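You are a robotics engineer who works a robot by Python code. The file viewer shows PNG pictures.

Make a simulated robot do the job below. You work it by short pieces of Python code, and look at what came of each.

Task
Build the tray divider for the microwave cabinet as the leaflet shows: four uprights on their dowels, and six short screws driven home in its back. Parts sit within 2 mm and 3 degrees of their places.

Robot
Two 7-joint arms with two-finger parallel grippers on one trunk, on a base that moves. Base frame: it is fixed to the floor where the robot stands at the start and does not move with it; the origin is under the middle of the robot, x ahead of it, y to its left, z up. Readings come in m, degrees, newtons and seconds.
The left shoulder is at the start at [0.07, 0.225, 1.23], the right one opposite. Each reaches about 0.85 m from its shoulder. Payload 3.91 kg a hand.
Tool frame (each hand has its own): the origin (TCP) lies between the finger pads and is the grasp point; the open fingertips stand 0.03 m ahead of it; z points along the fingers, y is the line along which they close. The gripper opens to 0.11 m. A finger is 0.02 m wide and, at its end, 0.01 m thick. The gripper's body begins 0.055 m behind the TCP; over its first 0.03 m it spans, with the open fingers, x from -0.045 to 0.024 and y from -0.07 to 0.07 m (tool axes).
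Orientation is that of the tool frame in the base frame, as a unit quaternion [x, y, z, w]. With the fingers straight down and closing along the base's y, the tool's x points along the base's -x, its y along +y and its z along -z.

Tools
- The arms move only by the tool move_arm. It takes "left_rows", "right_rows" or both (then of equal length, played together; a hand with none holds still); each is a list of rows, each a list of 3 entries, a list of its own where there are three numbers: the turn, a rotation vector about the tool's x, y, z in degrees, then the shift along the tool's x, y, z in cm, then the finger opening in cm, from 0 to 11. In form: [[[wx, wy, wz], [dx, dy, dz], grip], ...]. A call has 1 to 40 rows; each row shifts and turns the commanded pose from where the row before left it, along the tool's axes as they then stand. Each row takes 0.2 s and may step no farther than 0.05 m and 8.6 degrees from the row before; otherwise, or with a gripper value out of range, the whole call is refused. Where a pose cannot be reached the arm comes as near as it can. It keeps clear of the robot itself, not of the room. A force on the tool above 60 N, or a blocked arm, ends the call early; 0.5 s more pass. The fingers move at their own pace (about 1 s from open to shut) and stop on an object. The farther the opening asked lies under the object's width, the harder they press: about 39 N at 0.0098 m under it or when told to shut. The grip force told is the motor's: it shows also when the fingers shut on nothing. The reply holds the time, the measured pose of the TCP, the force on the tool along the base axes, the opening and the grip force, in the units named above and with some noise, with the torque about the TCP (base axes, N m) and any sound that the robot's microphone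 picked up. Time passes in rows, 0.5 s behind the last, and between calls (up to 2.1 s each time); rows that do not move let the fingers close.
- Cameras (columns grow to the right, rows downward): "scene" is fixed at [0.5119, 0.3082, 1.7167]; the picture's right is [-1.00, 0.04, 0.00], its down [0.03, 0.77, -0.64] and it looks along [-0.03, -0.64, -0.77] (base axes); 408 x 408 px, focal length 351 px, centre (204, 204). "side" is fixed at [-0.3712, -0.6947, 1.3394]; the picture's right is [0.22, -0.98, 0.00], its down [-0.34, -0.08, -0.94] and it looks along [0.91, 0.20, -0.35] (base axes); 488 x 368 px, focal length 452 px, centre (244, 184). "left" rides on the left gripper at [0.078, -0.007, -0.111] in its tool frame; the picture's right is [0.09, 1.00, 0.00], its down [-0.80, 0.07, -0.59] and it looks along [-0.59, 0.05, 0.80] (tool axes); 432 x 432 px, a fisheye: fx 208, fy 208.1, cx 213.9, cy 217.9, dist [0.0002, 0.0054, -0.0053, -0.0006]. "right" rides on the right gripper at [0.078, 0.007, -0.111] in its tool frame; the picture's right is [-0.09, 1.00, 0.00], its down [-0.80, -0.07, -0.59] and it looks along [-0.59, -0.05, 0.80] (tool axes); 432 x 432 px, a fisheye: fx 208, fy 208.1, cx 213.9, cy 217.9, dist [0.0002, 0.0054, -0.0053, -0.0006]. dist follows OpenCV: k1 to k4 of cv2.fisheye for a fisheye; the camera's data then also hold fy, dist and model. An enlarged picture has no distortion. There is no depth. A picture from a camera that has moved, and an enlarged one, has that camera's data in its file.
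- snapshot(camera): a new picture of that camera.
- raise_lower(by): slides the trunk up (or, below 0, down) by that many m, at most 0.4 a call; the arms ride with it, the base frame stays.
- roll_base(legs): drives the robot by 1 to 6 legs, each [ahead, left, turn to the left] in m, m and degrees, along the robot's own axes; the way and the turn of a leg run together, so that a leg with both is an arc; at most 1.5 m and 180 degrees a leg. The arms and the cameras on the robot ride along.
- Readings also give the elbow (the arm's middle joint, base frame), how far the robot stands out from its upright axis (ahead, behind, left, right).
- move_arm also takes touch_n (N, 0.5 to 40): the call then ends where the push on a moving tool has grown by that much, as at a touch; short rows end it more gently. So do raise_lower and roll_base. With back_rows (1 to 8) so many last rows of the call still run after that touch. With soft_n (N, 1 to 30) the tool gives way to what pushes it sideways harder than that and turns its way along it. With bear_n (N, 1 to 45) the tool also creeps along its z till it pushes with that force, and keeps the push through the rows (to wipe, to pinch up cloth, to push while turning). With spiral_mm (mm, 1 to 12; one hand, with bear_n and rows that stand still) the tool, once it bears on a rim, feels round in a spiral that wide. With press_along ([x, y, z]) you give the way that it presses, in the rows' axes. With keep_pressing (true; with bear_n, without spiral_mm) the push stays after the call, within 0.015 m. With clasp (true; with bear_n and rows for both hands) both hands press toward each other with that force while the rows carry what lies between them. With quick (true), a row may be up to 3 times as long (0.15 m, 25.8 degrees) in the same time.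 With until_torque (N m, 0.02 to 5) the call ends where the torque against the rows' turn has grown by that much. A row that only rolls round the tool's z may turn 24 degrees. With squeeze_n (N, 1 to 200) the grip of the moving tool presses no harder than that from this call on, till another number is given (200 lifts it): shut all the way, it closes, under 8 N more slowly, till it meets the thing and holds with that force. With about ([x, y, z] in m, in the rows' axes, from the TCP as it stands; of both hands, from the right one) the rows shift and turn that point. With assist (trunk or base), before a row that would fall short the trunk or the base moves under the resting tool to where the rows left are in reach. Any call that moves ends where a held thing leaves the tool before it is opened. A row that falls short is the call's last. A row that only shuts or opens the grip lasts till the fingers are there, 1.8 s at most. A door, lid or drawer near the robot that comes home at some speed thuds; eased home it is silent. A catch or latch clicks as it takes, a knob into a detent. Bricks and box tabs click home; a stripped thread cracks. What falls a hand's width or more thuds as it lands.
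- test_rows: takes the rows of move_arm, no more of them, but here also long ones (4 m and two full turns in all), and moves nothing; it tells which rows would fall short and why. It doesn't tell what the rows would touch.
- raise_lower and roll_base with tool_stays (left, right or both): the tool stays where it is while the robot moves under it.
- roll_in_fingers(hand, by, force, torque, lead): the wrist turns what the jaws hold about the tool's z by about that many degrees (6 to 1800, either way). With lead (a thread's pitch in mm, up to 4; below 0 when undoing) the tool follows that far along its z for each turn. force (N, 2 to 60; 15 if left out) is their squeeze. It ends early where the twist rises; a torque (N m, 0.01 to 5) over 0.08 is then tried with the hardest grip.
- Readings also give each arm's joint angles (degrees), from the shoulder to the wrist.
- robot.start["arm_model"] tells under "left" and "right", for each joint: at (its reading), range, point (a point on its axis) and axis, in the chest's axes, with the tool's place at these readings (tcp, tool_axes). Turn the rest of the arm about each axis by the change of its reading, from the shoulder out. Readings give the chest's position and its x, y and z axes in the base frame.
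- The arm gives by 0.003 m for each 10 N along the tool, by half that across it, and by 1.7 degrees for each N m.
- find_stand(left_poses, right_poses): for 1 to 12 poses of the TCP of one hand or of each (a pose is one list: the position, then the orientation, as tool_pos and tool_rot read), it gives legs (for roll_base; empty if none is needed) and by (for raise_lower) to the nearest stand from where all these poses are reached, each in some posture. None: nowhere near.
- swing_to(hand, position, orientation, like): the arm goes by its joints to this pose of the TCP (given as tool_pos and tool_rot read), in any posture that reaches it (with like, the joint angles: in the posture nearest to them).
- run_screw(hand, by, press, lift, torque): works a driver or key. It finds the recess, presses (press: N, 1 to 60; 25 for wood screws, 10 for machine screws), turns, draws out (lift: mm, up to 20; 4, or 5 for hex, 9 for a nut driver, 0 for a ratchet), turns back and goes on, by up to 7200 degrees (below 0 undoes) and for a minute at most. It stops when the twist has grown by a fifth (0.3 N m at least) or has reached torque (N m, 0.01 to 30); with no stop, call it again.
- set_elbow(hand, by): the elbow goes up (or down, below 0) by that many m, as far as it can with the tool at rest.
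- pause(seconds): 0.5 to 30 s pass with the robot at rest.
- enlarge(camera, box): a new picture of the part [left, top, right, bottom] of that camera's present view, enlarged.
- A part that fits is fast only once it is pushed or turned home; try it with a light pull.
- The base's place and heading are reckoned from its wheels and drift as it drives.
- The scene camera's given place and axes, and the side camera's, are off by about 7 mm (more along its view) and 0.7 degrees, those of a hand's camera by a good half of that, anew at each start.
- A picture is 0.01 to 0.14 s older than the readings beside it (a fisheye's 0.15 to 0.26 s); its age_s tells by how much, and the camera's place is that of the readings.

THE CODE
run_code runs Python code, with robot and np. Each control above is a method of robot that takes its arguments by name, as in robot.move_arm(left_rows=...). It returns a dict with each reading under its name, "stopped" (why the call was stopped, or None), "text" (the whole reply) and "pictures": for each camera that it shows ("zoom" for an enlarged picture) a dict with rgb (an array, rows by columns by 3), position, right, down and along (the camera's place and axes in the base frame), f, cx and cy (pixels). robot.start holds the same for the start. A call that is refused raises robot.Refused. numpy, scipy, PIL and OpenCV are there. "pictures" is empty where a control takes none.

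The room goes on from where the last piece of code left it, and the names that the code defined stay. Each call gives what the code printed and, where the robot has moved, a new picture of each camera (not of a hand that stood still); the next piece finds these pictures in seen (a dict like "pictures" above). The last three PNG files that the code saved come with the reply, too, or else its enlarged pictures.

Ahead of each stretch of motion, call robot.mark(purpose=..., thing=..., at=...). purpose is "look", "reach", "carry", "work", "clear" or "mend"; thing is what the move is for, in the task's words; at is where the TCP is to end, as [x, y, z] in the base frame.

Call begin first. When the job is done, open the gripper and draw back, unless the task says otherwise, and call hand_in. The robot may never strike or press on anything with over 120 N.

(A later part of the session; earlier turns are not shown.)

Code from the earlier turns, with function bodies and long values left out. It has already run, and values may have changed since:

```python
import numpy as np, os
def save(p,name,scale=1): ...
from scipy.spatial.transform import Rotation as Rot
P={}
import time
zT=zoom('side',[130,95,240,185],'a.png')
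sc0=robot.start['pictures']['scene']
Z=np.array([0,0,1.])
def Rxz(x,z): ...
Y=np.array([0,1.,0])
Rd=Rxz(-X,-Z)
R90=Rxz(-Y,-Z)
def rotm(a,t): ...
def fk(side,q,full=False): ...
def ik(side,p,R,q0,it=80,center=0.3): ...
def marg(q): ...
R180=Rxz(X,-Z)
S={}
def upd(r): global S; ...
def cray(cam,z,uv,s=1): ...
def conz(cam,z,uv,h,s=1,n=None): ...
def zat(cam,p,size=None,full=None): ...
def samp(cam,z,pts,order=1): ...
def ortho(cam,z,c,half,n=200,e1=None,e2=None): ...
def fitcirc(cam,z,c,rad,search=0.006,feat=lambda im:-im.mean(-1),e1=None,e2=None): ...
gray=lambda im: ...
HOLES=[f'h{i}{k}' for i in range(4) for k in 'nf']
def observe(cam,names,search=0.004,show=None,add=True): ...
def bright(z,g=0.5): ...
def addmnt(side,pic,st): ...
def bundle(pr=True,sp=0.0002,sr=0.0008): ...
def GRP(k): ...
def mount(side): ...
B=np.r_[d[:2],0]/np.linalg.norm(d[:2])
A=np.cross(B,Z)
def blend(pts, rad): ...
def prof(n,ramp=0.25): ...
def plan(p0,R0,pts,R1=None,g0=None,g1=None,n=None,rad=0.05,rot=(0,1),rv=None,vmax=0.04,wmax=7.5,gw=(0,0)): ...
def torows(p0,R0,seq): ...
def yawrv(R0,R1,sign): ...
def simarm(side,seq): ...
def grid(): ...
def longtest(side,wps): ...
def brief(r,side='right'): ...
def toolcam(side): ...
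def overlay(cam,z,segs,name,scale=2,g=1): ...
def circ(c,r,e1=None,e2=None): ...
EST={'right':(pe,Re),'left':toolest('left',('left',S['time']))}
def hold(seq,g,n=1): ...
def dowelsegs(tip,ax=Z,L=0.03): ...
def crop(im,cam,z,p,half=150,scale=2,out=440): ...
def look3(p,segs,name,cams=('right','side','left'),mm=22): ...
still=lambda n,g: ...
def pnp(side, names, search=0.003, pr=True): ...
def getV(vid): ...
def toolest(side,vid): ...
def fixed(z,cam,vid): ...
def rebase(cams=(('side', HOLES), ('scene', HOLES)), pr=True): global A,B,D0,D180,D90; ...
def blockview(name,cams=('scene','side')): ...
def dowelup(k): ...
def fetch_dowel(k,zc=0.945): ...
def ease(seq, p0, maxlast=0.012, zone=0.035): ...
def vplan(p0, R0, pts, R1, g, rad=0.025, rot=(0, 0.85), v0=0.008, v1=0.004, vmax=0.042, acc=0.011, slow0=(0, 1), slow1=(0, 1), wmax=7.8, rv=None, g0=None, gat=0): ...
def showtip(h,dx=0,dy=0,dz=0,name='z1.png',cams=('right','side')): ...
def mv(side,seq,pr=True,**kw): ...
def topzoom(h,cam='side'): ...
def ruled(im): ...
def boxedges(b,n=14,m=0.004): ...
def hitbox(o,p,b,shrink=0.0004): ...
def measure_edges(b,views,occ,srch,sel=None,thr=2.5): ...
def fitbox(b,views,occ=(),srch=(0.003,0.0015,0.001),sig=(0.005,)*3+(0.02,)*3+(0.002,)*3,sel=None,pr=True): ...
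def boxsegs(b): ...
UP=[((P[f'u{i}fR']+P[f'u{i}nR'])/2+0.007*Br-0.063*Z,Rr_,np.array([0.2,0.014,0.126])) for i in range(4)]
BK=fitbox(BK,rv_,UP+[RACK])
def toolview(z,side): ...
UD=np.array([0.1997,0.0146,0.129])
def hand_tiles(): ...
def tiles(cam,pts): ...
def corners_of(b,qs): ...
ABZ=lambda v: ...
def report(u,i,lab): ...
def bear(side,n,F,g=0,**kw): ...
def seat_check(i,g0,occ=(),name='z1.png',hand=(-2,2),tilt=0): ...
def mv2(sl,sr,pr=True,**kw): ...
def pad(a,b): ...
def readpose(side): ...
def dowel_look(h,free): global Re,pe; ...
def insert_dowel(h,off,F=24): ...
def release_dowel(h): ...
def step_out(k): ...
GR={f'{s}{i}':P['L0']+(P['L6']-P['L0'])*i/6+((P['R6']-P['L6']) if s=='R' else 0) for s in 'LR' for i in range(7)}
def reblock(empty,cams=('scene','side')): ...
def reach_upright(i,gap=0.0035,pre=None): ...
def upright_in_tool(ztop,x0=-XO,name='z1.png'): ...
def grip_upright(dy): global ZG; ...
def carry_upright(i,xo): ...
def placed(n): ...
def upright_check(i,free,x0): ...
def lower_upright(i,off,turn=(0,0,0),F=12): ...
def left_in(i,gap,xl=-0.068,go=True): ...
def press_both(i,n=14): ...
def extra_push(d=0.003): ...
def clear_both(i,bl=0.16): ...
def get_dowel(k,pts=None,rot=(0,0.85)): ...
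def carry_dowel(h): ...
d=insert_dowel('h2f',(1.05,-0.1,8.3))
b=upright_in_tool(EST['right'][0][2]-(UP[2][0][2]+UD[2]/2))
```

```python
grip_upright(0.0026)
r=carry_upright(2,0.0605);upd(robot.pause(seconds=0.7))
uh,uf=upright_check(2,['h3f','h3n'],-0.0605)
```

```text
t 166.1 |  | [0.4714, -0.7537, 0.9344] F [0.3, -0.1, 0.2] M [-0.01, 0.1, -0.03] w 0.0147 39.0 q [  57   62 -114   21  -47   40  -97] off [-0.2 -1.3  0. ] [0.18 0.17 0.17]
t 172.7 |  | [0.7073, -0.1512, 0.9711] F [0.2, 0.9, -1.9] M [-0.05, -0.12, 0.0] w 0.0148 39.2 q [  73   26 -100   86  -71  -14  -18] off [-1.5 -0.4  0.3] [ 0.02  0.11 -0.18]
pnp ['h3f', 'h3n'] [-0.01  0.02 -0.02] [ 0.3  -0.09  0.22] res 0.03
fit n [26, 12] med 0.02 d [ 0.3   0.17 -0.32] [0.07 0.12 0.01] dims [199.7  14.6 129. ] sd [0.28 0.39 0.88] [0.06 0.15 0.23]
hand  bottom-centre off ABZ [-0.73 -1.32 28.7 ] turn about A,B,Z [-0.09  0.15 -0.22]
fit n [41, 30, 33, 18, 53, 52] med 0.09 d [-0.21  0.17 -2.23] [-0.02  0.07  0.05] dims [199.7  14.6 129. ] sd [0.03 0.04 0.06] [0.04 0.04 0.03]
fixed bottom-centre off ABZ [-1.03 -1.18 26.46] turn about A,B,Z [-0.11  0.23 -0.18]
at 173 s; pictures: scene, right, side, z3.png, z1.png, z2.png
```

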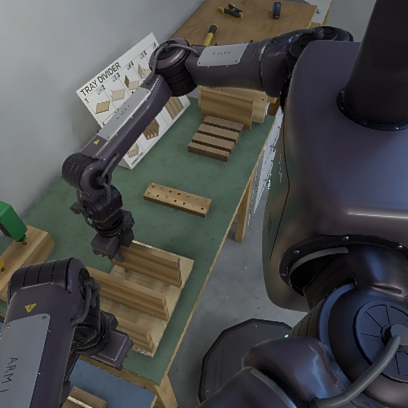

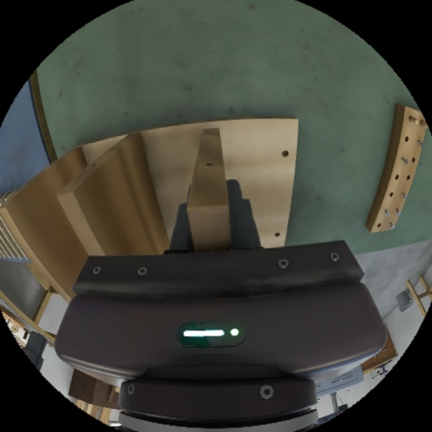

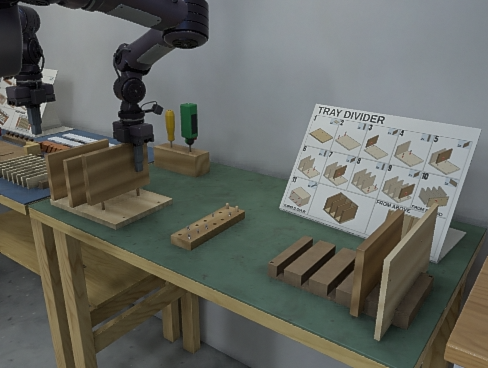

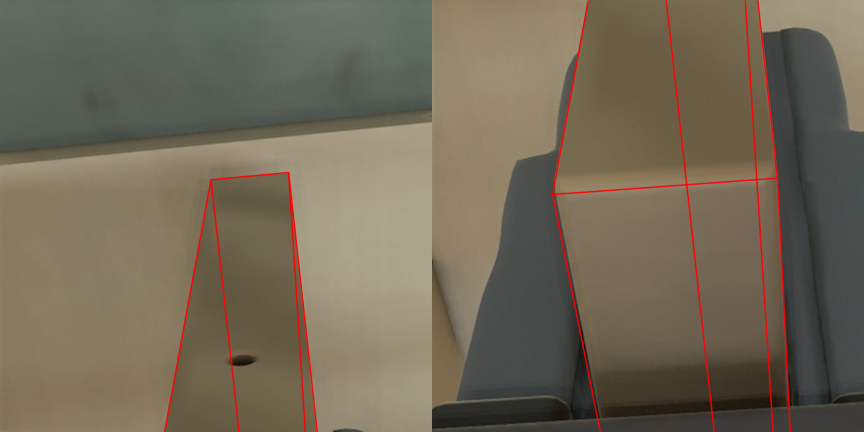

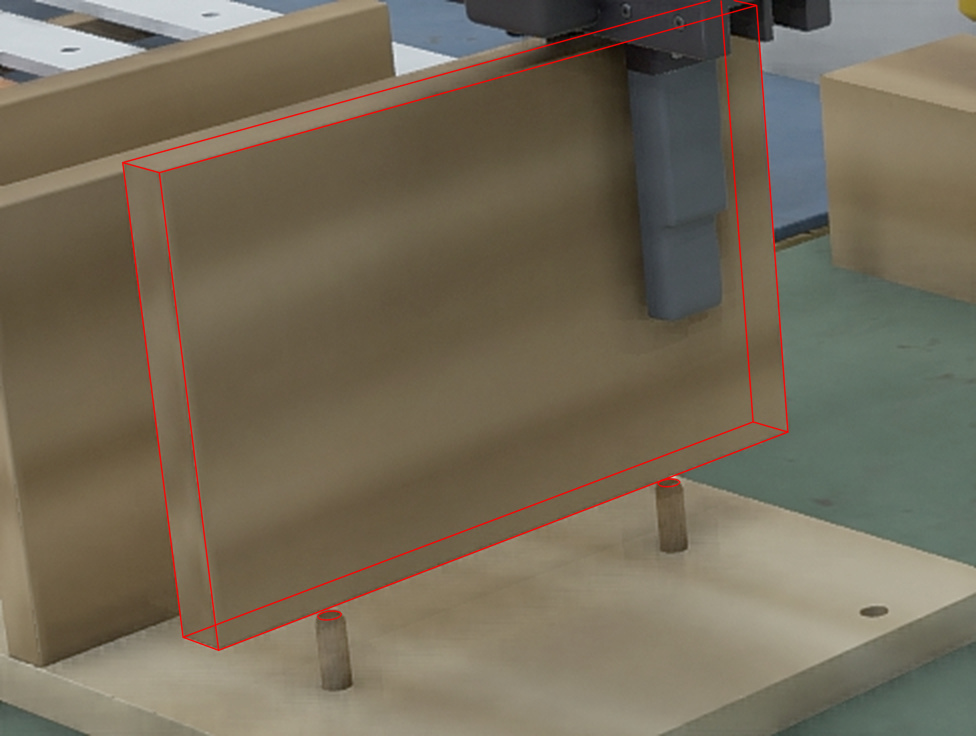

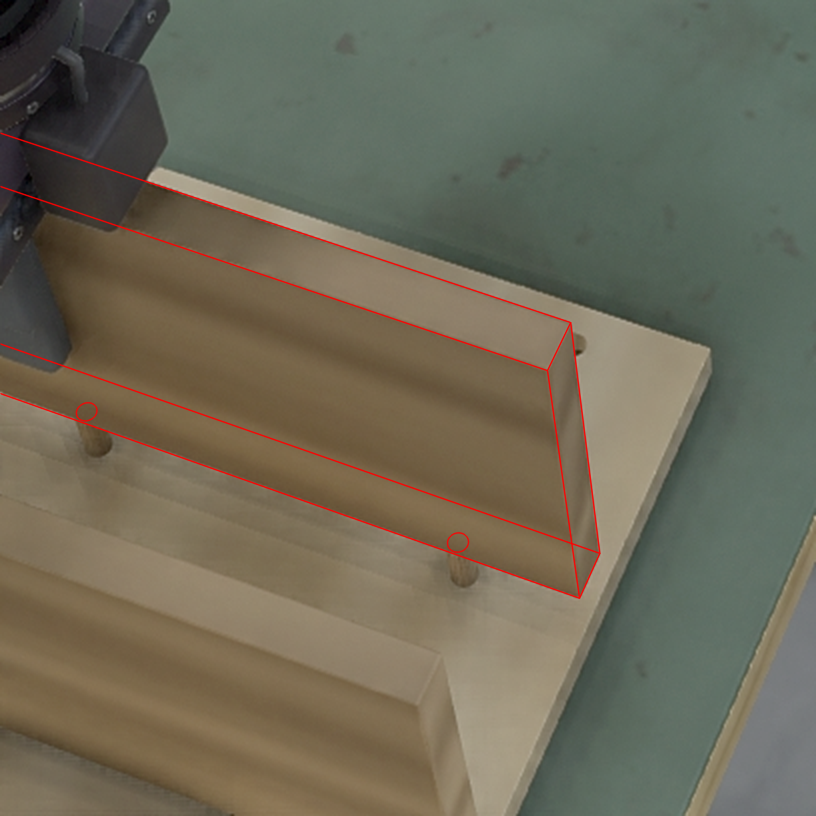

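```python
g=lower_upright(2,(-1.25,-1.35,26.0),(-0.06,0.2,-0.2))
assert g<18
left_in(2,g+1.5)
uf=seat_check(2,g+1.5,placed(2))
```

```text
t 175.8 | stopped in row 9 (right hand): the force on the tool changed | [0.7087, -0.1501, 0.959] F [-1.0, -0.2, -6.2] M [0.03, -0.03, -0.04] w 0.0148 39.2 q [  72   25 -101   83  -70  -14  -20] off [-0.3  0.5 12. ] [0.18 0.45 0.08]
bottom above base mm (if no slip) 14.6
every row is in reach
t 178.8 |  | [0.589, -0.1, 1.0463] F [-0.5, -0.1, 0.3] M [0.03, -0.01, 0.01] w 0.0 30.8 q [  89   -1 -109  100  -71   -4   88] off [-1.1  1.5  0.8] [ 0.06 -0.1   0.12]
left over edge ABZ [-1.61  0.96  0.78] [0.6687, 0.1577, 1.4031] [0.5408, -0.3638, 1.324]
fit n [40, 32, 44, 31, 27, 28] med 0.09 d [ 0.43 -0.01 -0.84] [0.06 0.34 0.06] dims [199.7  14.6 129.6] sd [0.04 0.05 0.04] [0.07 0.04 0.03]
seated bottom-centre off ABZ [ 0.04  0.05 15.5 ] turn about A,B,Z [0.06 0.34 0.06]
gap near, far dowel mm [15.4 14.6]
at 179 s; pictures: scene, right, left, side, z1.png
```

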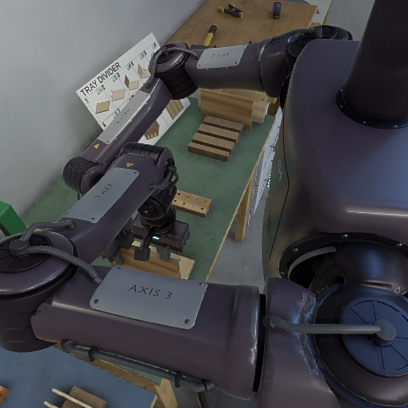

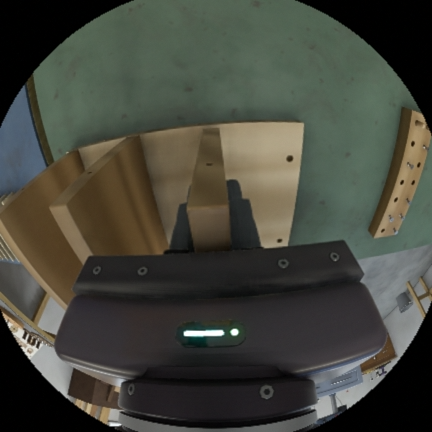

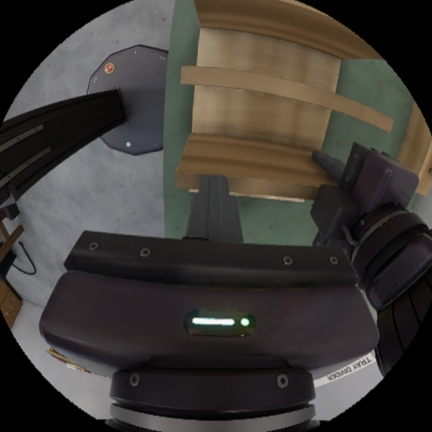

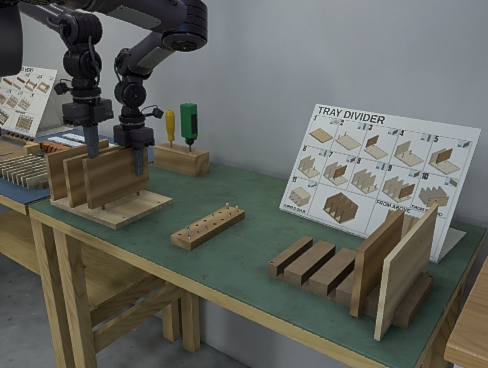

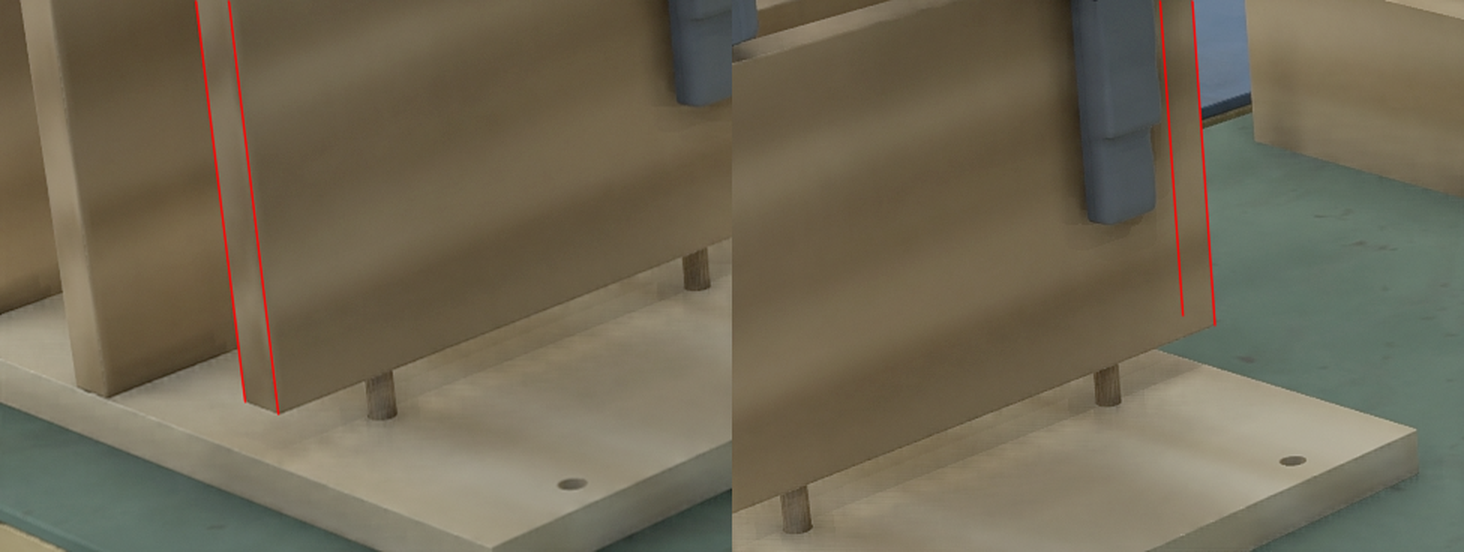

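```python
r=press_both(2,15)
uf=seat_check(2,0.5,placed(2))
```

```text
left t 182.0 |  | [0.5865, -0.0991, 1.0251] F [0.6, 3.9, 46.9] M [0.11, 0.04, 0.01] w 0.0 30.0 q [  86   -2 -111   96  -69   -6   85] off [ -3.2   1.9 -20.7] [-0.05 -0.13  0.08]
right t 182.0 |  | [0.7086, -0.1509, 0.9408] F [-0.6, -2.3, 39.9] M [0.21, 0.18, 0.0] w 0.0148 38.9 q [  70   23 -102   79  -67  -14  -23] off [ -0.1  -0.8 -18.2] [-0.18 -0.9  -0.11]
fit n [26, 17, 42, 31, 27, 25] med 0.08 d [-0.06  0.09 -0.27] [-0.15 -0.02  0.06] dims [199.7  14.6 129. ] sd [0.04 0.05 0.07] [0.08 0.06 0.03]
seated bottom-centre off ABZ [-0.04 -0.08  0.73] turn about A,B,Z [-0.15 -0.02  0.06]
gap near, far dowel mm [0.2 0.3]
at 182 s; pictures: scene, right, left, side, z1.png
```

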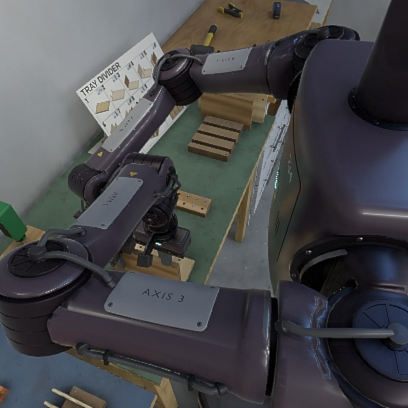

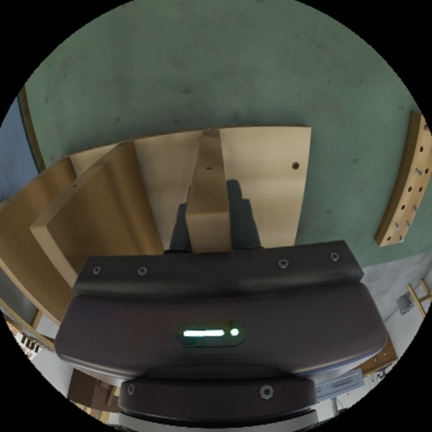

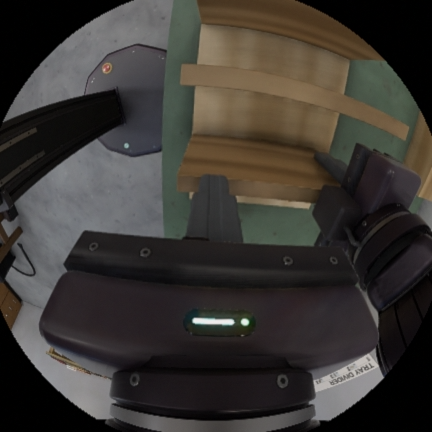

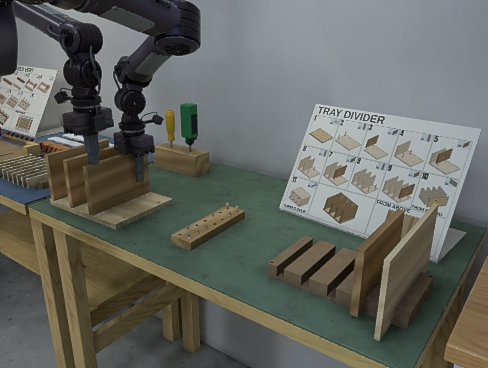

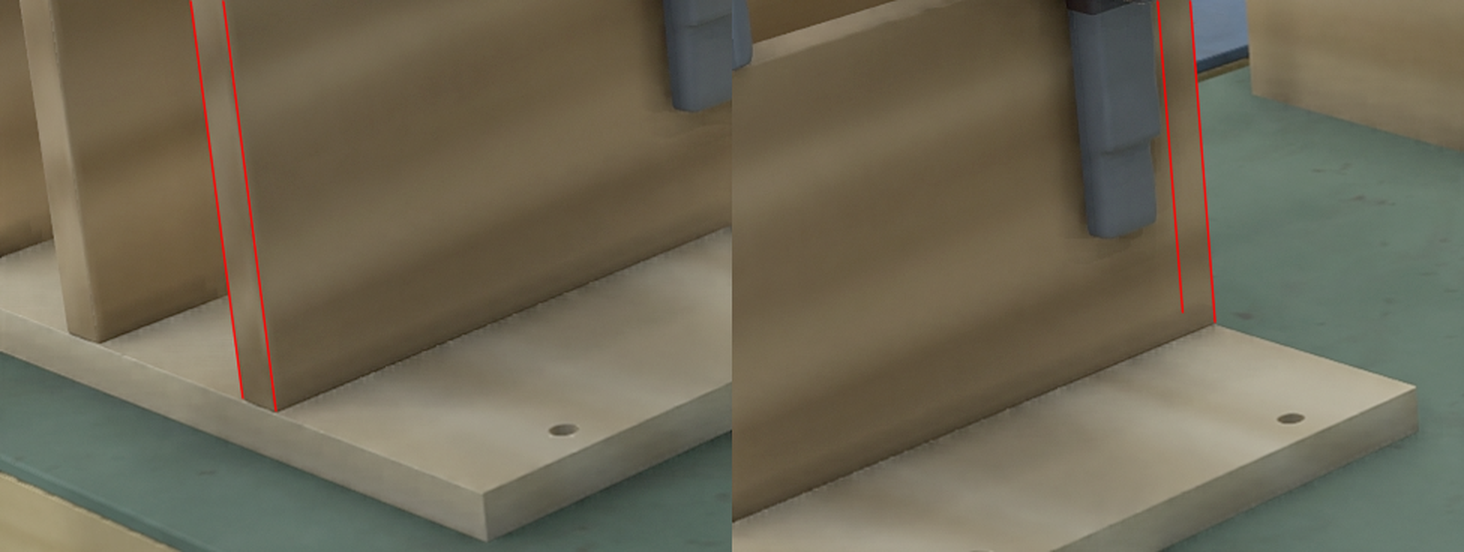

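```python
A0,B0=A.copy(),B.copy();M0=np.stack([A0,B0,Z],1);bc=lambda p:(np.array(p)@M0).round(3)
print('ang',np.degrees(np.arctan2(A[1],A[0])))
cb=np.mean([P[k] for k in HOLES],0)
for n,p in dict(base=cb,u3=UP[3][0],bk=BK[0],R0=GR['R0'],L0=GR['L0'],L6=GR['L6'],R5=GR['R5'],edh=P['edh'],mdh=P['mdh'],stRn=P['stRn'],robot=[*S['robot x, y, heading'][:2],0]).items(): print(n,bc(p))
for uv in [(160,386),(277,118),(215,250)]: print(bc(conz('scene',sc0,uv,0.8495)))
zd=zat('side',P['edh']+0.05*Z);save(zd,'z1.png',2)
for uv in [(517,72),(527,345),(529,408)]:
    o,d=cray('side',zT,uv,2);p=P['edh'];t=((p[:2]-o[:2])@d[:2])/(d[:2]@d[:2]);print(o+t*d)
t=ortho('side',zd,P['edh']+0.035*Z,0.05,700,A,-Z);save(bright({'rgb':t},0.7),'z2.png')
```

```text
ang -22.550520400664055
base [0.652 0.173 0.864]
u3 [ 0.662 -0.57   0.921]
bk [ 0.661 -0.625  0.928]
R0 [ 0.595 -0.165  0.871]
L0 [ 0.596 -0.135  0.871]
L6 [ 0.775 -0.136  0.871]
R5 [ 0.745 -0.166  0.871]
edh [0.985 0.178 0.92 ]
mdh [0.987 0.263 0.92 ]
stRn [0.949 0.126 0.92 ]
robot [0.24  0.127 0.   ]
[0.51  0.356 0.85 ]
[ 0.484 -0.681  0.85 ]
[ 0.512 -0.022  0.85 ]
[ 0.9782 -0.2144  1.0762]
[ 0.9781 -0.214   0.9677]
[ 0.978  -0.2138  0.9418]
at 182 s; pictures: z1.png, z2.png
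```

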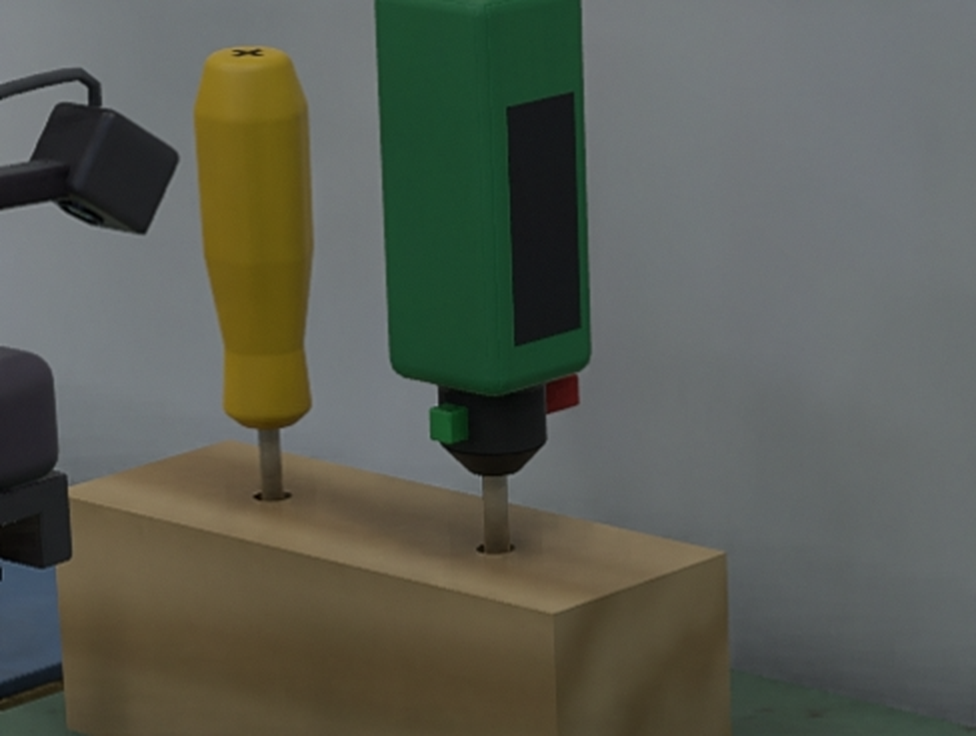

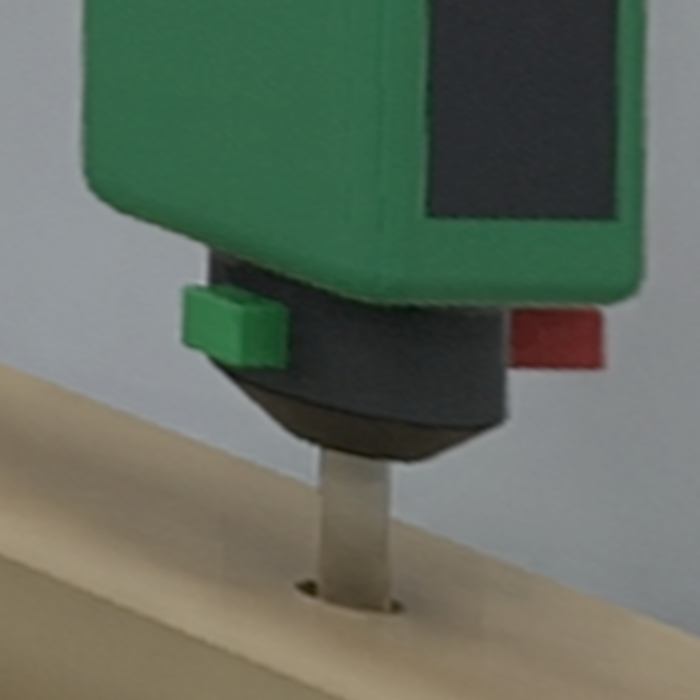

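```python
def run_path(side,wps,stand,q0,n=5):
    ra,rb,hd,h=stand;o=np.array([ra,rb,h]);Rh=rotm(Z,np.radians(-hd));q=np.array(q0,float);out=[];pp=None
    for nm,p,R in wps:
        p=np.array(p,float)
        if pp is not None:
            rv=Rot.from_matrix(R@pp[1].T).as_rotvec()
            for t in np.arange(1,n)/n: q,_,_=ik(side,Rh@(pp[0]+(p-pp[0])*t-o),Rh@Rot.from_rotvec(rv*t).as_matrix()@pp[1],q,it=12)
        q,e,a=ik(side,Rh@(p-o),Rh@R,q,it=40);out.append((nm,q.copy(),marg(q)-e-a,Rh.T@fk(side,q,True)[2][3]+o));pp=(p,R)
    return out
R270=Rxz(Y,-Z)
def tipposes(ap,b,R0=R180,xo=0):
    out=[]
    for th in(0,30,60,90):
        Q=rotm(Y,np.radians(-th));out.append((f't{th}',np.array([ap,b,0.85])+Q@np.array([0.1+xo,0,0.093]),Q@R0))
    return out
qr=S['right_joint angles'];ql=S['left_joint angles']
def evalXY(stand,ap,b0,pr=False):
    R_=[('dw',(0.775,-0.135,0.903),R90),('h3n',(0.592,0.052,0.9),R90),('h3f',(0.712,0.052,0.9),R90),('u3up',(0.72,-0.57,1.06),R180),('u3',(0.72,-0.57,0.95),R180),('p3',(0.71,0.052,0.94),R180),('g',(0.652,0.052,0.943),R180)]+tipposes(ap,b0-0.1215)
    L_=[('pr',(0.584,0.052,1.025),R270),('gup',(0.652,0.294,1.04),R180),('g',(0.652,0.294,0.943),R180)]+tipposes(ap,b0+0.1215)
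    a=run_path('right',R_,stand,qr);b=run_path('left',L_,stand,ql)
    print(stand,ap,b0,'R',[int(x[2]) for x in a],'L',[int(x[2]) for x in b])
    if pr:
        for x in a+b: print(x[0],x[1].round(),x[3].round(2))
    return a[-1][1],b[-1][1]
for st in [(0.27,0.0,0,1.41),(0.27,-0.03,0,1.41),(0.30,-0.03,0,1.41),(0.25,0.04,5,1.41),(0.27,0.0,0,1.30)]: evalXY(st,0.74,0.08)
evalXY((0.27,0.0,0,1.41),0.74,0.08,True);
```

```text
(0.27, 0.0, 0, 1.41) 0.74 0.08 R [18, 16, 19, 15, 29, 17, 19, 19, 32, 14, -14] L [20, 18, 28, 23, 36, 24, 13]
(0.27, -0.03, 0, 1.41) 0.74 0.08 R [17, 15, 13, 14, 28, 15, 17, 12, 30, 20, -9] L [20, 17, 28, 23, 37, 28, 12]
(0.3, -0.03, 0, 1.41) 0.74 0.08 R [17, 15, 15, 13, 29, 16, 17, 20, 27, 23, -24] L [18, 16, 29, 23, 35, 21, 13]
(0.25, 0.04, 5, 1.41) 0.74 0.08 R [19, 18, 22, 14, 30, 18, 21, 24, 33, 2, -19] L [20, 21, 27, 22, 35, 18, 12]
(0.27, 0.0, 0, 1.3) 0.74 0.08 R [13, 19, 20, 1, 14, 18, 22, 21, 24, 0, -348] L [15, 7, 16, 19, 29, 13, 12]
(0.27, 0.0, 0, 1.41) 0.74 0.08 R [18, 16, 19, 15, 29, 17, 19, 19, 32, 14, -14] L [20, 18, 28, 23, 36, 24, 13]
dw [ 63.  23. -94.  64. -66. -15.  39.] [ 0.59 -0.32  1.28]
h3n [  62.    3. -107.   82.  -68.  -25.   79.] [ 0.6  -0.22  1.26]
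h3f [  67.   -4. -108.   58.  -64.  -10.   63.] [ 0.61 -0.18  1.29]
u3up [  99.   70. -123.   65.  -69.   13.  -93.] [ 0.46 -0.5   1.42]
u3 [  76.   61. -115.   53.  -55.   16.  -92.] [ 0.49 -0.48  1.36]
p3 [  73.   -2. -109.   66.  -66.   -8.  -21.] [ 0.62 -0.19  1.32]
g [  76.   -0. -114.   81.  -64.  -10.   -9.] [ 0.63 -0.2   1.33]
t0 [  77.   -3. -119.   39.  -61.   13.  -41.] [ 0.63 -0.19  1.33]
t30 [  79.   19. -113.   91.  -52.  -39.  -23.] [ 0.62 -0.3   1.35]
t60 [  76.   13. -133.  105.  -32.  -83.  -16.] [ 0.62 -0.27  1.33]
t90 [  56.   -2. -144.   83.  -40. -115.    5.] [ 0.58 -0.2   1.23]
pr [  94.   18. -119.  118.  -63.  -10.   97.] [0.63 0.3  1.42]
gup [ 100.   64. -124.  116.  -66.   -7.  -41.] [0.48 0.49 1.42]
g [  78.   60. -116.  104.  -56.  -14.  -49.] [0.5  0.48 1.37]
t0 [  78.   21. -114.   55.  -61.    6.  -53.] [0.62 0.32 1.34]
t30 [  75.   49. -110.  103.  -38.  -38.  -50.] [0.54 0.44 1.35]
t60 [  47.   54. -119.  111.   60.  -48. -121.] [0.47 0.46 1.27]
t90 [ -12.   34.  -63.   87.   71.   11. -142.] [0.29 0.38 1.16]
at 182 s; pictures: none, as the robot has not moved
```

```python
def tipposes(ap,b,phi=20,xo=0):
    out=[];R0=rotm(Y,np.radians(phi))@R180
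    for th,da in((20,-0.03),(40,0),(60,0),(75,0),(90,0)):
        Q=rotm(Y,np.radians(-th));out.append((f't{th}',np.array([ap+da,b,0.85])+Q@np.array([0.1+xo,0,0.105]),Q@R0))
    return out
def evalY(stand,ap,b0,phi,pr=False):
    Rg=rotm(Y,np.radians(phi))@R180
    R_=[('p3',(0.71,0.052,0.94),R180),('g',(0.652,0.052,0.955),Rg)]+tipposes(ap,b0-0.1215,phi)
    L_=[('pr',(0.584,0.052,1.025),R270),('gup',(0.68,0.294,1.04),Rg),('g',(0.652,0.294,0.955),Rg)]+tipposes(ap,b0+0.1215,phi)
    for l in(R_,L_): l.append(('out',l[-1][1]-0.085*l[-1][2][:,2],l[-1][2]))
    a=run_path('right',R_,stand,qr);b=run_path('left',L_,stand,ql)
    print(stand,ap,b0,phi,'R',[int(x[2]) for x in a],'L',[int(x[2]) for x in b])
    if pr:
        for x in a+b: print(x[0],x[1].round(),x[3].round(2))
    return a[-1][1],b[-1][1]
for st in [(0.27,0.0,0,1.41),(0.27,0.04,0,1.41),(0.22,0.0,0,1.41)]:
    for phi in(20,30): evalY(st,0.75,0.07,phi)
evalY((0.27,0.0,0,1.41),0.75,0.07,25,True);
```

```text
(0.27, 0.0, 0, 1.41) 0.75 0.07 20 R [17, 16, 23, 27, 30, 16, 11, -6] L [20, 12, 17, 23, 33, 25, 23, 11, 14]
(0.27, 0.0, 0, 1.41) 0.75 0.07 30 R [17, 10, 20, 25, 26, 26, 12, 7] L [20, 9, 13, 19, 27, 27, 24, 13, 11]
(0.27, 0.04, 0, 1.41) 0.75 0.07 20 R [18, 18, 24, 29, 28, 5, 7, -10] L [20, 14, 18, 23, 31, 26, 16, 11, 10]
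(0.27, 0.04, 0, 1.41) 0.75 0.07 30 R [18, 16, 21, 26, 30, 16, 5, 7] L [20, 11, 14, 20, 27, 29, 12, 10, 7]
(0.22, 0.0, 0, 1.41) 0.75 0.07 20 R [16, 10, 22, 29, 31, 14, 5, 5] L [21, 12, 16, 23, 33, 32, 26, 13, 13]
(0.22, 0.0, 0, 1.41) 0.75 0.07 30 R [16, 0, 15, 25, 30, 26, 7, 16] L [21, 7, 11, 18, 28, 33, 28, 20, 11]
(0.27, 0.0, 0, 1.41) 0.75 0.07 25 R [17, 13, 22, 26, 28, 21, 11, 2] L [20, 11, 15, 21, 30, 26, 25, 12, 12]
p3 [  73.   -2. -109.   66.  -67.   -8.  -21.] [ 0.62 -0.19  1.32]
g [  79.   -9. -121.   59.  -67.   29.  -20.] [ 0.62 -0.16  1.35]
t20 [  87.    7. -122.   67.  -62.   14.  -27.] [ 0.64 -0.24  1.39]
t40 [  87.   17. -117.   91.  -57.  -17.  -17.] [ 0.63 -0.3   1.39]
t60 [  78.   22. -117.  107.  -56.  -54.  -11.] [ 0.62 -0.32  1.35]
t75 [  73.   19. -126.  110.  -43.  -78.  -14.] [ 0.61 -0.31  1.31]
t90 [  65.    8. -135.  101.  -47.  -98.    2.] [ 0.6  -0.25  1.27]
out [  58.   15. -131.  114.  -42. -113.   -9.] [ 0.58 -0.28  1.24]
pr [  94.   18. -119.  118.  -63.  -10.   97.] [0.63 0.3  1.42]
gup [ 101.   40. -133.   88.  -73.   28.  -48.] [0.58 0.41 1.44]
g [  86.   40. -128.   83.  -69.   18.  -49.] [0.57 0.41 1.38]
t20 [  88.   28. -120.   76.  -62.    9.  -40.] [0.61 0.35 1.39]
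t40 [  86.   42. -115.  100.  -54.  -20.  -36.] [0.57 0.42 1.38]
t60 [  72.   56. -115.  118.  -26.  -52.  -55.] [0.51 0.47 1.35]
t75 [  51.   56. -121.  117.   48.  -55. -114.] [0.47 0.47 1.29]
t90 [  14.   49.  -96.  106.   72.  -30. -140.] [0.39 0.44 1.21]
out [ -17.   51.  -72.  119.   71.  -15. -156.] [0.28 0.45 1.21]
at 182 s; pictures: none, as the robot has not moved
```

```python
def chestdist(side,q):
    tp,TR,pts,axs=fk(side,q,True);ch=[pts[3],pts[4],pts[5],tp-0.08*TR[:,2]];s=np.concatenate([np.linspace(ch[i],ch[i+1],5) for i in range(3)])
    d=np.maximum(np.abs(s-[0.02,0,-0.08])-[0.15,0.13,0.20],0);return np.linalg.norm(d,axis=1).min()-0.045
SEED={'left':[[90,30,-110,95,-65,-10,None],[15,10,-15,90,0,-90,None],[150,10,-120,110,-40,50,None]],'right':[[80,30,-105,90,-65,-10,None],[15,20,-20,90,0,-60,None],[10,50,-70,100,60,-20,None]]}
def best(side,p,R,stand,seeds=None):
    ra,rb,hd,h=stand;Rh=rotm(Z,np.radians(-hd));pp=Rh@(np.array(p)-[ra,rb,h]);RR=Rh@R;res=[]
    for s in seeds or SEED[side]:
        q=np.array(s[:6]+[0],float);T=fk(side,q)[1];a=np.degrees(np.arctan2(T[:,1]@RR[:,0],T[:,0]@RR[:,0]));q[6]=np.clip(a if side=='right' else -a,-160,160)
        q,e,a=ik(side,pp,RR,q,it=30);res.append((marg(q)-e-a+min(0,chestdist(side,q))*1000,q))
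    return max(res,key=lambda x:x[0])
def backpose(ap,b0,psi,bo): 
    h=np.array([np.cos(np.radians(psi)),np.sin(np.radians(psi)),0]);return np.array([ap-0.145+0.015,b0+bo,1.0545]),Rxz(np.cross(-Z,h),h)
def evalZ(stand,ap,b0,Rdrv,psi=25,bo=-0.085,pr=False):
    L_=[('drv',(0.985,0.178,1.02)),('drvup',(0.985,0.178,1.10)),('R0',(0.595,-0.165,1.03)),('R5',(0.745,-0.166,1.03)),('R0up',(0.595,-0.165,1.24)),('R5up',(0.745,-0.166,1.24)),('s0',(ap-0.115,b0+0.12,1.24)),('s3',(ap-0.115,b0-0.12,1.24)),('sb',(ap-0.007,b0+0.08,1.21))]
    o=[(n,)+best('left',p,Rdrv,stand) for n,p in L_]
    o+=[('bk',)+best('right',(0.74,-0.625,0.985),rotm(Y,np.radians(psi))@R180,stand),('lay',)+best('right',*backpose(ap,b0,psi,bo),stand)]
    print(stand,ap,b0,[int(x[1]) for x in o])
    if pr:
        for x in o: print(x[0],x[2].round())
t0=time.time()
for st in [(0.24,0.0,-20,1.41),(0.27,-0.03,-10,1.41),(0.30,-0.05,0,1.41),(0.2,-0.05,0,1.41),(0.25,-0.04,-15,1.35)]:
    evalZ(st,0.78,0.06,Rd);evalZ(st,0.78,0.06,R180)
evalZ((0.27,-0.03,-10,1.41),0.78,0.06,Rd,pr=True);print(time.time()-t0)
```

```text
(0.24, 0.0, -20, 1.41) 0.78 0.06 [25, 13, 16, 10, 24, 7, -19, 12, 4, -82, 45]
(0.24, 0.0, -20, 1.41) 0.78 0.06 [19, 14, 18, 16, 24, 14, -10, 18, 8, -82, 45]
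(0.27, -0.03, -10, 1.41) 0.78 0.06 [27, 14, 10, 6, 18, 10, 0, 12, 7, -8, 37]
(0.27, -0.03, -10, 1.41) 0.78 0.06 [18, 15, 16, 15, 19, 15, 2, 22, 12, -8, 37]
(0.3, -0.05, 0, 1.41) 0.78 0.06 [23, 16, 4, 7, 13, 5, 5, 12, 10, 15, 31]
(0.3, -0.05, 0, 1.41) 0.78 0.06 [16, 18, 10, 9, 15, 11, 10, 27, 13, 15, 31]
(0.2, -0.05, 0, 1.41) 0.78 0.06 [-76, -60, 2, -20, 9, -21, 8, 4, 10, -36, 39]
(0.2, -0.05, 0, 1.41) 0.78 0.06 [-82, -66, 11, -16, 14, -18, 12, 19, 11, -36, 39]
(0.25, -0.04, -15, 1.35) 0.78 0.06 [17, 7, 19, 6, 22, 7, -29, 7, 3, -17, 15]
(0.25, -0.04, -15, 1.35) 0.78 0.06 [19, 7, 19, 15, 24, 15, -29, 20, 5, -17, 15]
(0.27, -0.03, -10, 1.41) 0.78 0.06 [27, 14, 10, 6, 18, 10, 0, 12, 7, -8, 37]
drv [ 52.   8.   6.  35.  -7. -88.   6.]
drvup [  53.    8.    7.   47.   -7. -100.    6.]
R0 [ 105.  -12. -127.   98.  -49.   10. -151.]
R5 [  82.   -3. -103.   62.  -76.   -1.  166.]
R0up [ 140.   -4. -116.  108.  -46.   39. -144.]
R5up [ 135.  -10. -135.   84.  -39.   49. -161.]
s0 [ 145.   64. -131.  131.  -84.   23.  160.]
s3 [ 143.   12. -128.  116.  -46.   36. -159.]
sb [ 126.   48. -125.  106.  -76.   20.  154.]
bk [ 55.  24.   0.  19.   0. -96. 148.]
lay [-22.  15. -45. 107.  12.  10. -93.]
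5.887380838394165
at 182 s; pictures: none, as the robot has not moved
```

```python
def evalall(stand,ap,b0,phi=28):
    R_=[('dw',(0.775,-0.135,0.903),R90),('h3n',(0.592,0.052,0.9),R90),('h3f',(0.712,0.052,0.9),R90),('u3up',(0.72,-0.57,1.06),R180),('u3',(0.72,-0.57,0.95),R180),('p3',(0.71,0.052,0.94),R180)]
    print('X',[int(x[2]) for x in run_path('right',R_,stand,qr,3)],end=' ');evalY(stand,ap,b0,phi);print('   Z',end=' ');evalZ(stand,ap,b0,R180,psi=10,bo=0)
for st in [(0.29,-0.04,0,1.41),(0.28,-0.02,-4,1.41),(0.27,-0.01,-8,1.41),(0.30,-0.02,0,1.41)]:
    for ap,b0 in((0.78,0.06),(0.82,0.05)): evalall(st,ap,b0)
```

```text
X [17, 14, 13, 13, 29, 14] (0.29, -0.04, 0, 1.41) 0.78 0.06 28 R [14, 5, 20, 25, 25, 29, 15, 6] L [18, 7, 13, 19, 29, 28, 25, 16, 11]
   Z (0.29, -0.04, 0, 1.41) 0.78 0.06 [6, 19, 9, 6, 13, 8, 12, 26, 13, 15, 9]
X [17, 14, 13, 13, 29, 14] (0.29, -0.04, 0, 1.41) 0.82 0.05 28 R [14, 5, 14, 25, 29, 26, 10, 13] L [18, 7, 13, 18, 29, 34, 29, 20, 12]
   Z (0.29, -0.04, 0, 1.41) 0.82 0.05 [6, 19, 9, 6, 13, 8, 14, 23, 13, 15, 18]
X [17, 14, 10, 15, 28, 12] (0.28, -0.02, -4, 1.41) 0.78 0.06 28 R [12, 1, 15, 25, 28, 25, 9, 10] L [19, 7, 13, 19, 28, 27, 25, 12, 10]
   Z (0.28, -0.02, -4, 1.41) 0.78 0.06 [14, 19, 10, 7, 14, 9, 11, 25, 13, 17, 20]
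X [17, 14, 10, 15, 28, 12] (0.28, -0.02, -4, 1.41) 0.82 0.05 28 R [12, 1, 4, 26, 32, 25, 4, 14] L [19, 7, 13, 19, 29, 34, 28, 16, 10]
   Z (0.28, -0.02, -4, 1.41) 0.82 0.05 [14, 19, 10, 7, 14, 9, 13, 22, 12, 17, 26]
X [16, 13, 5, 16, 27, 7] (0.27, -0.01, -8, 1.41) 0.78 0.06 28 R [7, -53, 5, 25, 31, 24, 4, 15] L [19, 7, 13, 19, 28, 26, 24, 10, 10]
   Z (0.27, -0.01, -8, 1.41) 0.78 0.06 [17, 17, 13, 11, 16, 12, 8, 23, 13, 19, 24]
X [16, 13, 5, 16, 27, 7] (0.27, -0.01, -8, 1.41) 0.82 0.05 28 R [7, -53, -85, 23, 33, 26, 1, 9] L [19, 7, 13, 19, 28, 33, 28, 14, 9]
   Z (0.27, -0.01, -8, 1.41) 0.82 0.05 [17, 17, 13, 11, 16, 12, 11, 20, 12, 19, 27]
X [17, 14, 17, 13, 30, 16] (0.3, -0.02, 0, 1.41) 0.78 0.06 28 R [16, 11, 21, 25, 25, 26, 14, 5] L [19, 9, 13, 20, 28, 26, 24, 13, 11]
   Z (0.3, -0.02, 0, 1.41) 0.78 0.06 [17, 18, 5, 2, 10, 4, 13, 24, 14, 16, 13]
X [17, 14, 17, 13, 30, 16] (0.3, -0.02, 0, 1.41) 0.82 0.05 28 R [16, 11, 20, 26, 31, 24, 7, 11] L [19, 9, 13, 19, 28, 33, 26, 16, 11]
   Z (0.3, -0.02, 0, 1.41) 0.82 0.05 [17, 18, 5, 2, 10, 4, 14, 21, 13, 16, 20]
at 182 s; pictures: none, as the robot has not moved
```

```python
clear_both(2,bl=0.24)
rebase((('side',HOLES[6:]),('scene',['h3n','h3f'])))
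reblock(['L0','L2','L3','L5','R3','R4'])
get_dowel('L6',[],rot=(0.1,0.85))
r=carry_dowel('h3n');upd(robot.pause(seconds=0.7))
pe,Re=EST['right']=pnp('right',['h3n','h3f']);tip=showtip('h3n',-1.0,0,0)
```

```text
left t 185.6 |  | [0.6841, 0.1209, 1.0651] F [0.3, -0.5, 0.0] M [0.03, 0.02, 0.0] w 0.0 30.4 q [  99   42 -119  117  -67   -4   60] off [ 3.8 -0.   5.1] [0.51 0.48 0.1 ]
right t 185.6 |  | [0.7095, -0.1497, 1.0386] F [0.2, -0.8, -0.4] M [-0.03, -0.01, -0.01] w 0.0299 0.0 q [  84   27 -104   94  -74   -7  -11] off [-1.1 -1.8 -1.4] [-0.56  0.11  0.11]
base moved 3 [-0.27 -0.11] deg -0.060 res 0.07
block moved 12 [-0.59  1.42] deg 0.35 res 0.11
t 191.4 |  | [0.6639, -0.4182, 0.9017] F [0.5, -1.4, -0.2] M [0.02, -0.03, 0.02] w 0.0062 38.9 q [  66   54 -104   75  -54   -5   34] off [ 0.2  2.5 -1.4] [0.35 0.1  0.02]
t 195.7 |  | [0.5651, -0.1785, 0.9195] F [0.5, -0.1, 0.7] M [0.03, 0.02, 0.0] w 0.0062 39.3 q [  62   42 -104  108  -63  -30   74] off [-0.7  1.6 -1.9] [0.16 0.38 0.02]
pnp ['h3n', 'h3f'] [-0. -0.  0.] [ 0.07  0.38 -0.56] res 0.01
tip-hole A,B,Z mm [-1.42  1.16  8.29]
at 196 s; pictures: scene, right, left, side, z1.png
```

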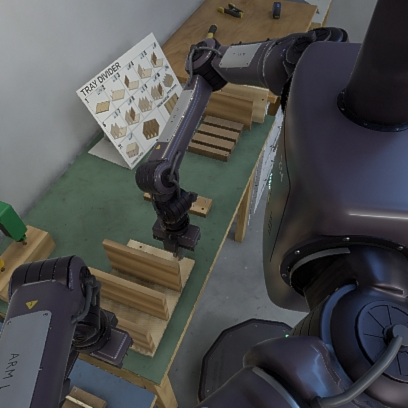

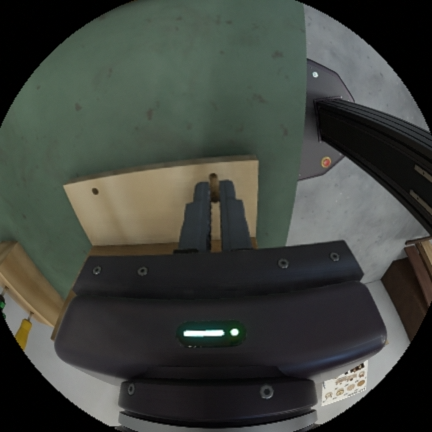

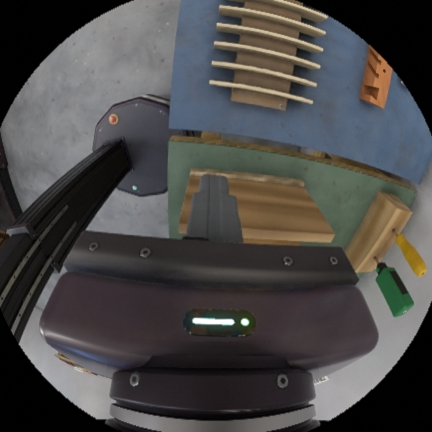

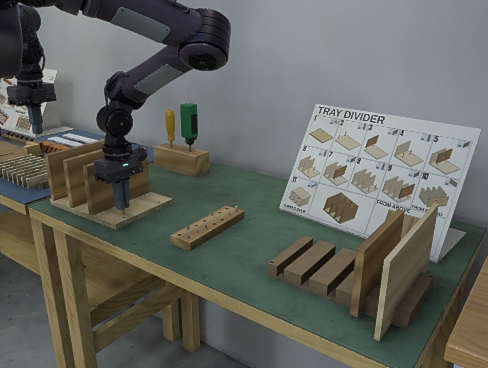

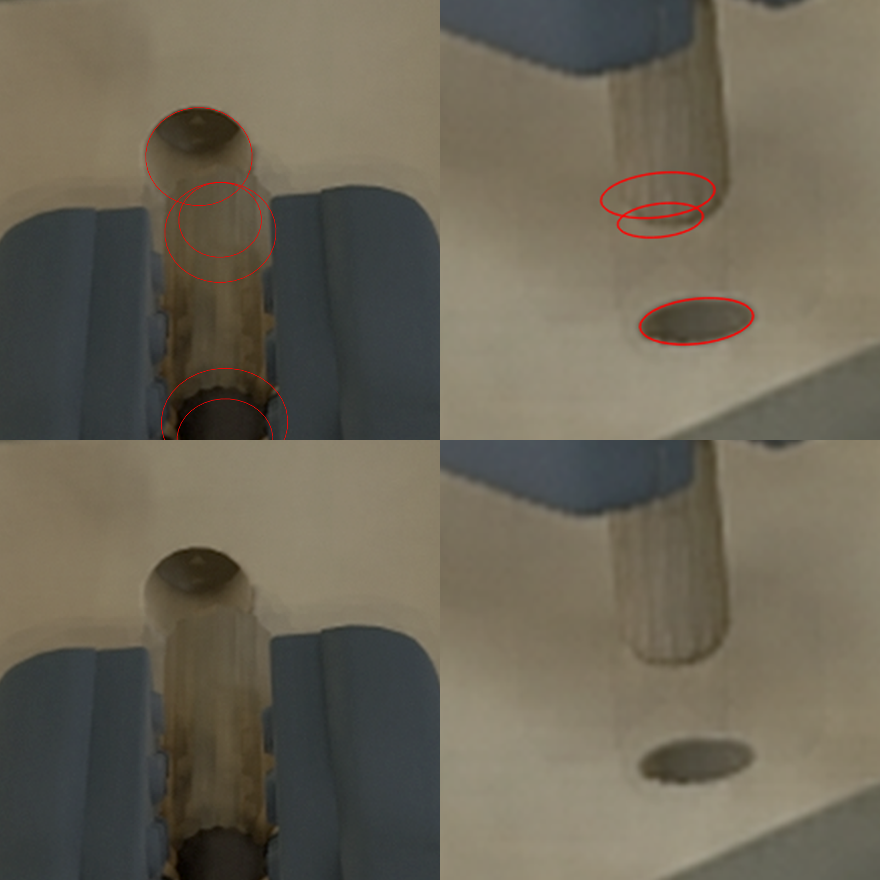

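```python
d=insert_dowel('h3n',(-1.35,-0.3,9.1));assert d>8.5
release_dowel('h3n');im=ruled(topzoom('h3n'))
reblock(['L0','L2','L3','L5','R3','R4','L6'])
get_dowel('R6',step_out('R6'))
r=carry_dowel('h3f');upd(robot.pause(seconds=0.7))
p,r_,e,sc=fitcirc('side',zat('side',P['h3f']),P['h3f'],0.004,0.003);print('side sees hole at',ABZ(p-P['h3f']),sc)
pe,Re=EST['right']=pnp('right',['h3f']);tip=showtip('h3f',-0.8,0,0);save(ruled(topzoom('h3n')),'z2.png')
```

```text
t 198.6 |  | [0.5694, -0.1745, 0.9023] F [0.1, 7.0, 22.4] M [0.06, 0.09, 0.01] w 0.0062 39.2 q [  60   41 -105  104  -60  -30   70] off [ 3.   4.5 10.2] [ 0.57 -0.27  0.15]
hand went past the rim by mm 9.3
t 200.2 |  | [0.5661, -0.1813, 0.9263] F [0.4, 0.0, 0.0] M [0.03, 0.0, 0.0] w 0.0203 0.1 q [  62   43 -103  109  -65  -30   74] off [-0.3 -2.3  0.9] [-0.32 -0.18  0.15]
block moved 9 [-1.28  1.  ] deg 0.33 res 0.11
t 205.1 |  | [0.6507, -0.4476, 0.9018] F [-0.7, -0.5, 0.3] M [-0.02, -0.01, 0.0] w 0.0064 39.3 q [  65   57 -103   74  -54   -4   30] off [-0.4 -0.6 -1.3] [0.03 0.16 0.28]
t 209.1 |  | [0.6776, -0.2259, 0.9204] F [0.8, 1.1, -0.7] M [-0.01, 0.0, -0.02] w 0.0064 39.1 q [  66   37 -100   87  -64  -18   60] off [ 1.   0.3 -1. ] [0.03 0.16 0.28]
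side sees hole at [ 0.26 -0.34  0.  ] 41.715248107910156
pnp ['h3f'] [-0.    0.01  0.  ] [0.61 0.04 0.  ] res 0.00
tip-hole A,B,Z mm [0.24 0.38 8.78]
at 210 s; pictures: scene, right, side, z1.png, z2.png
```

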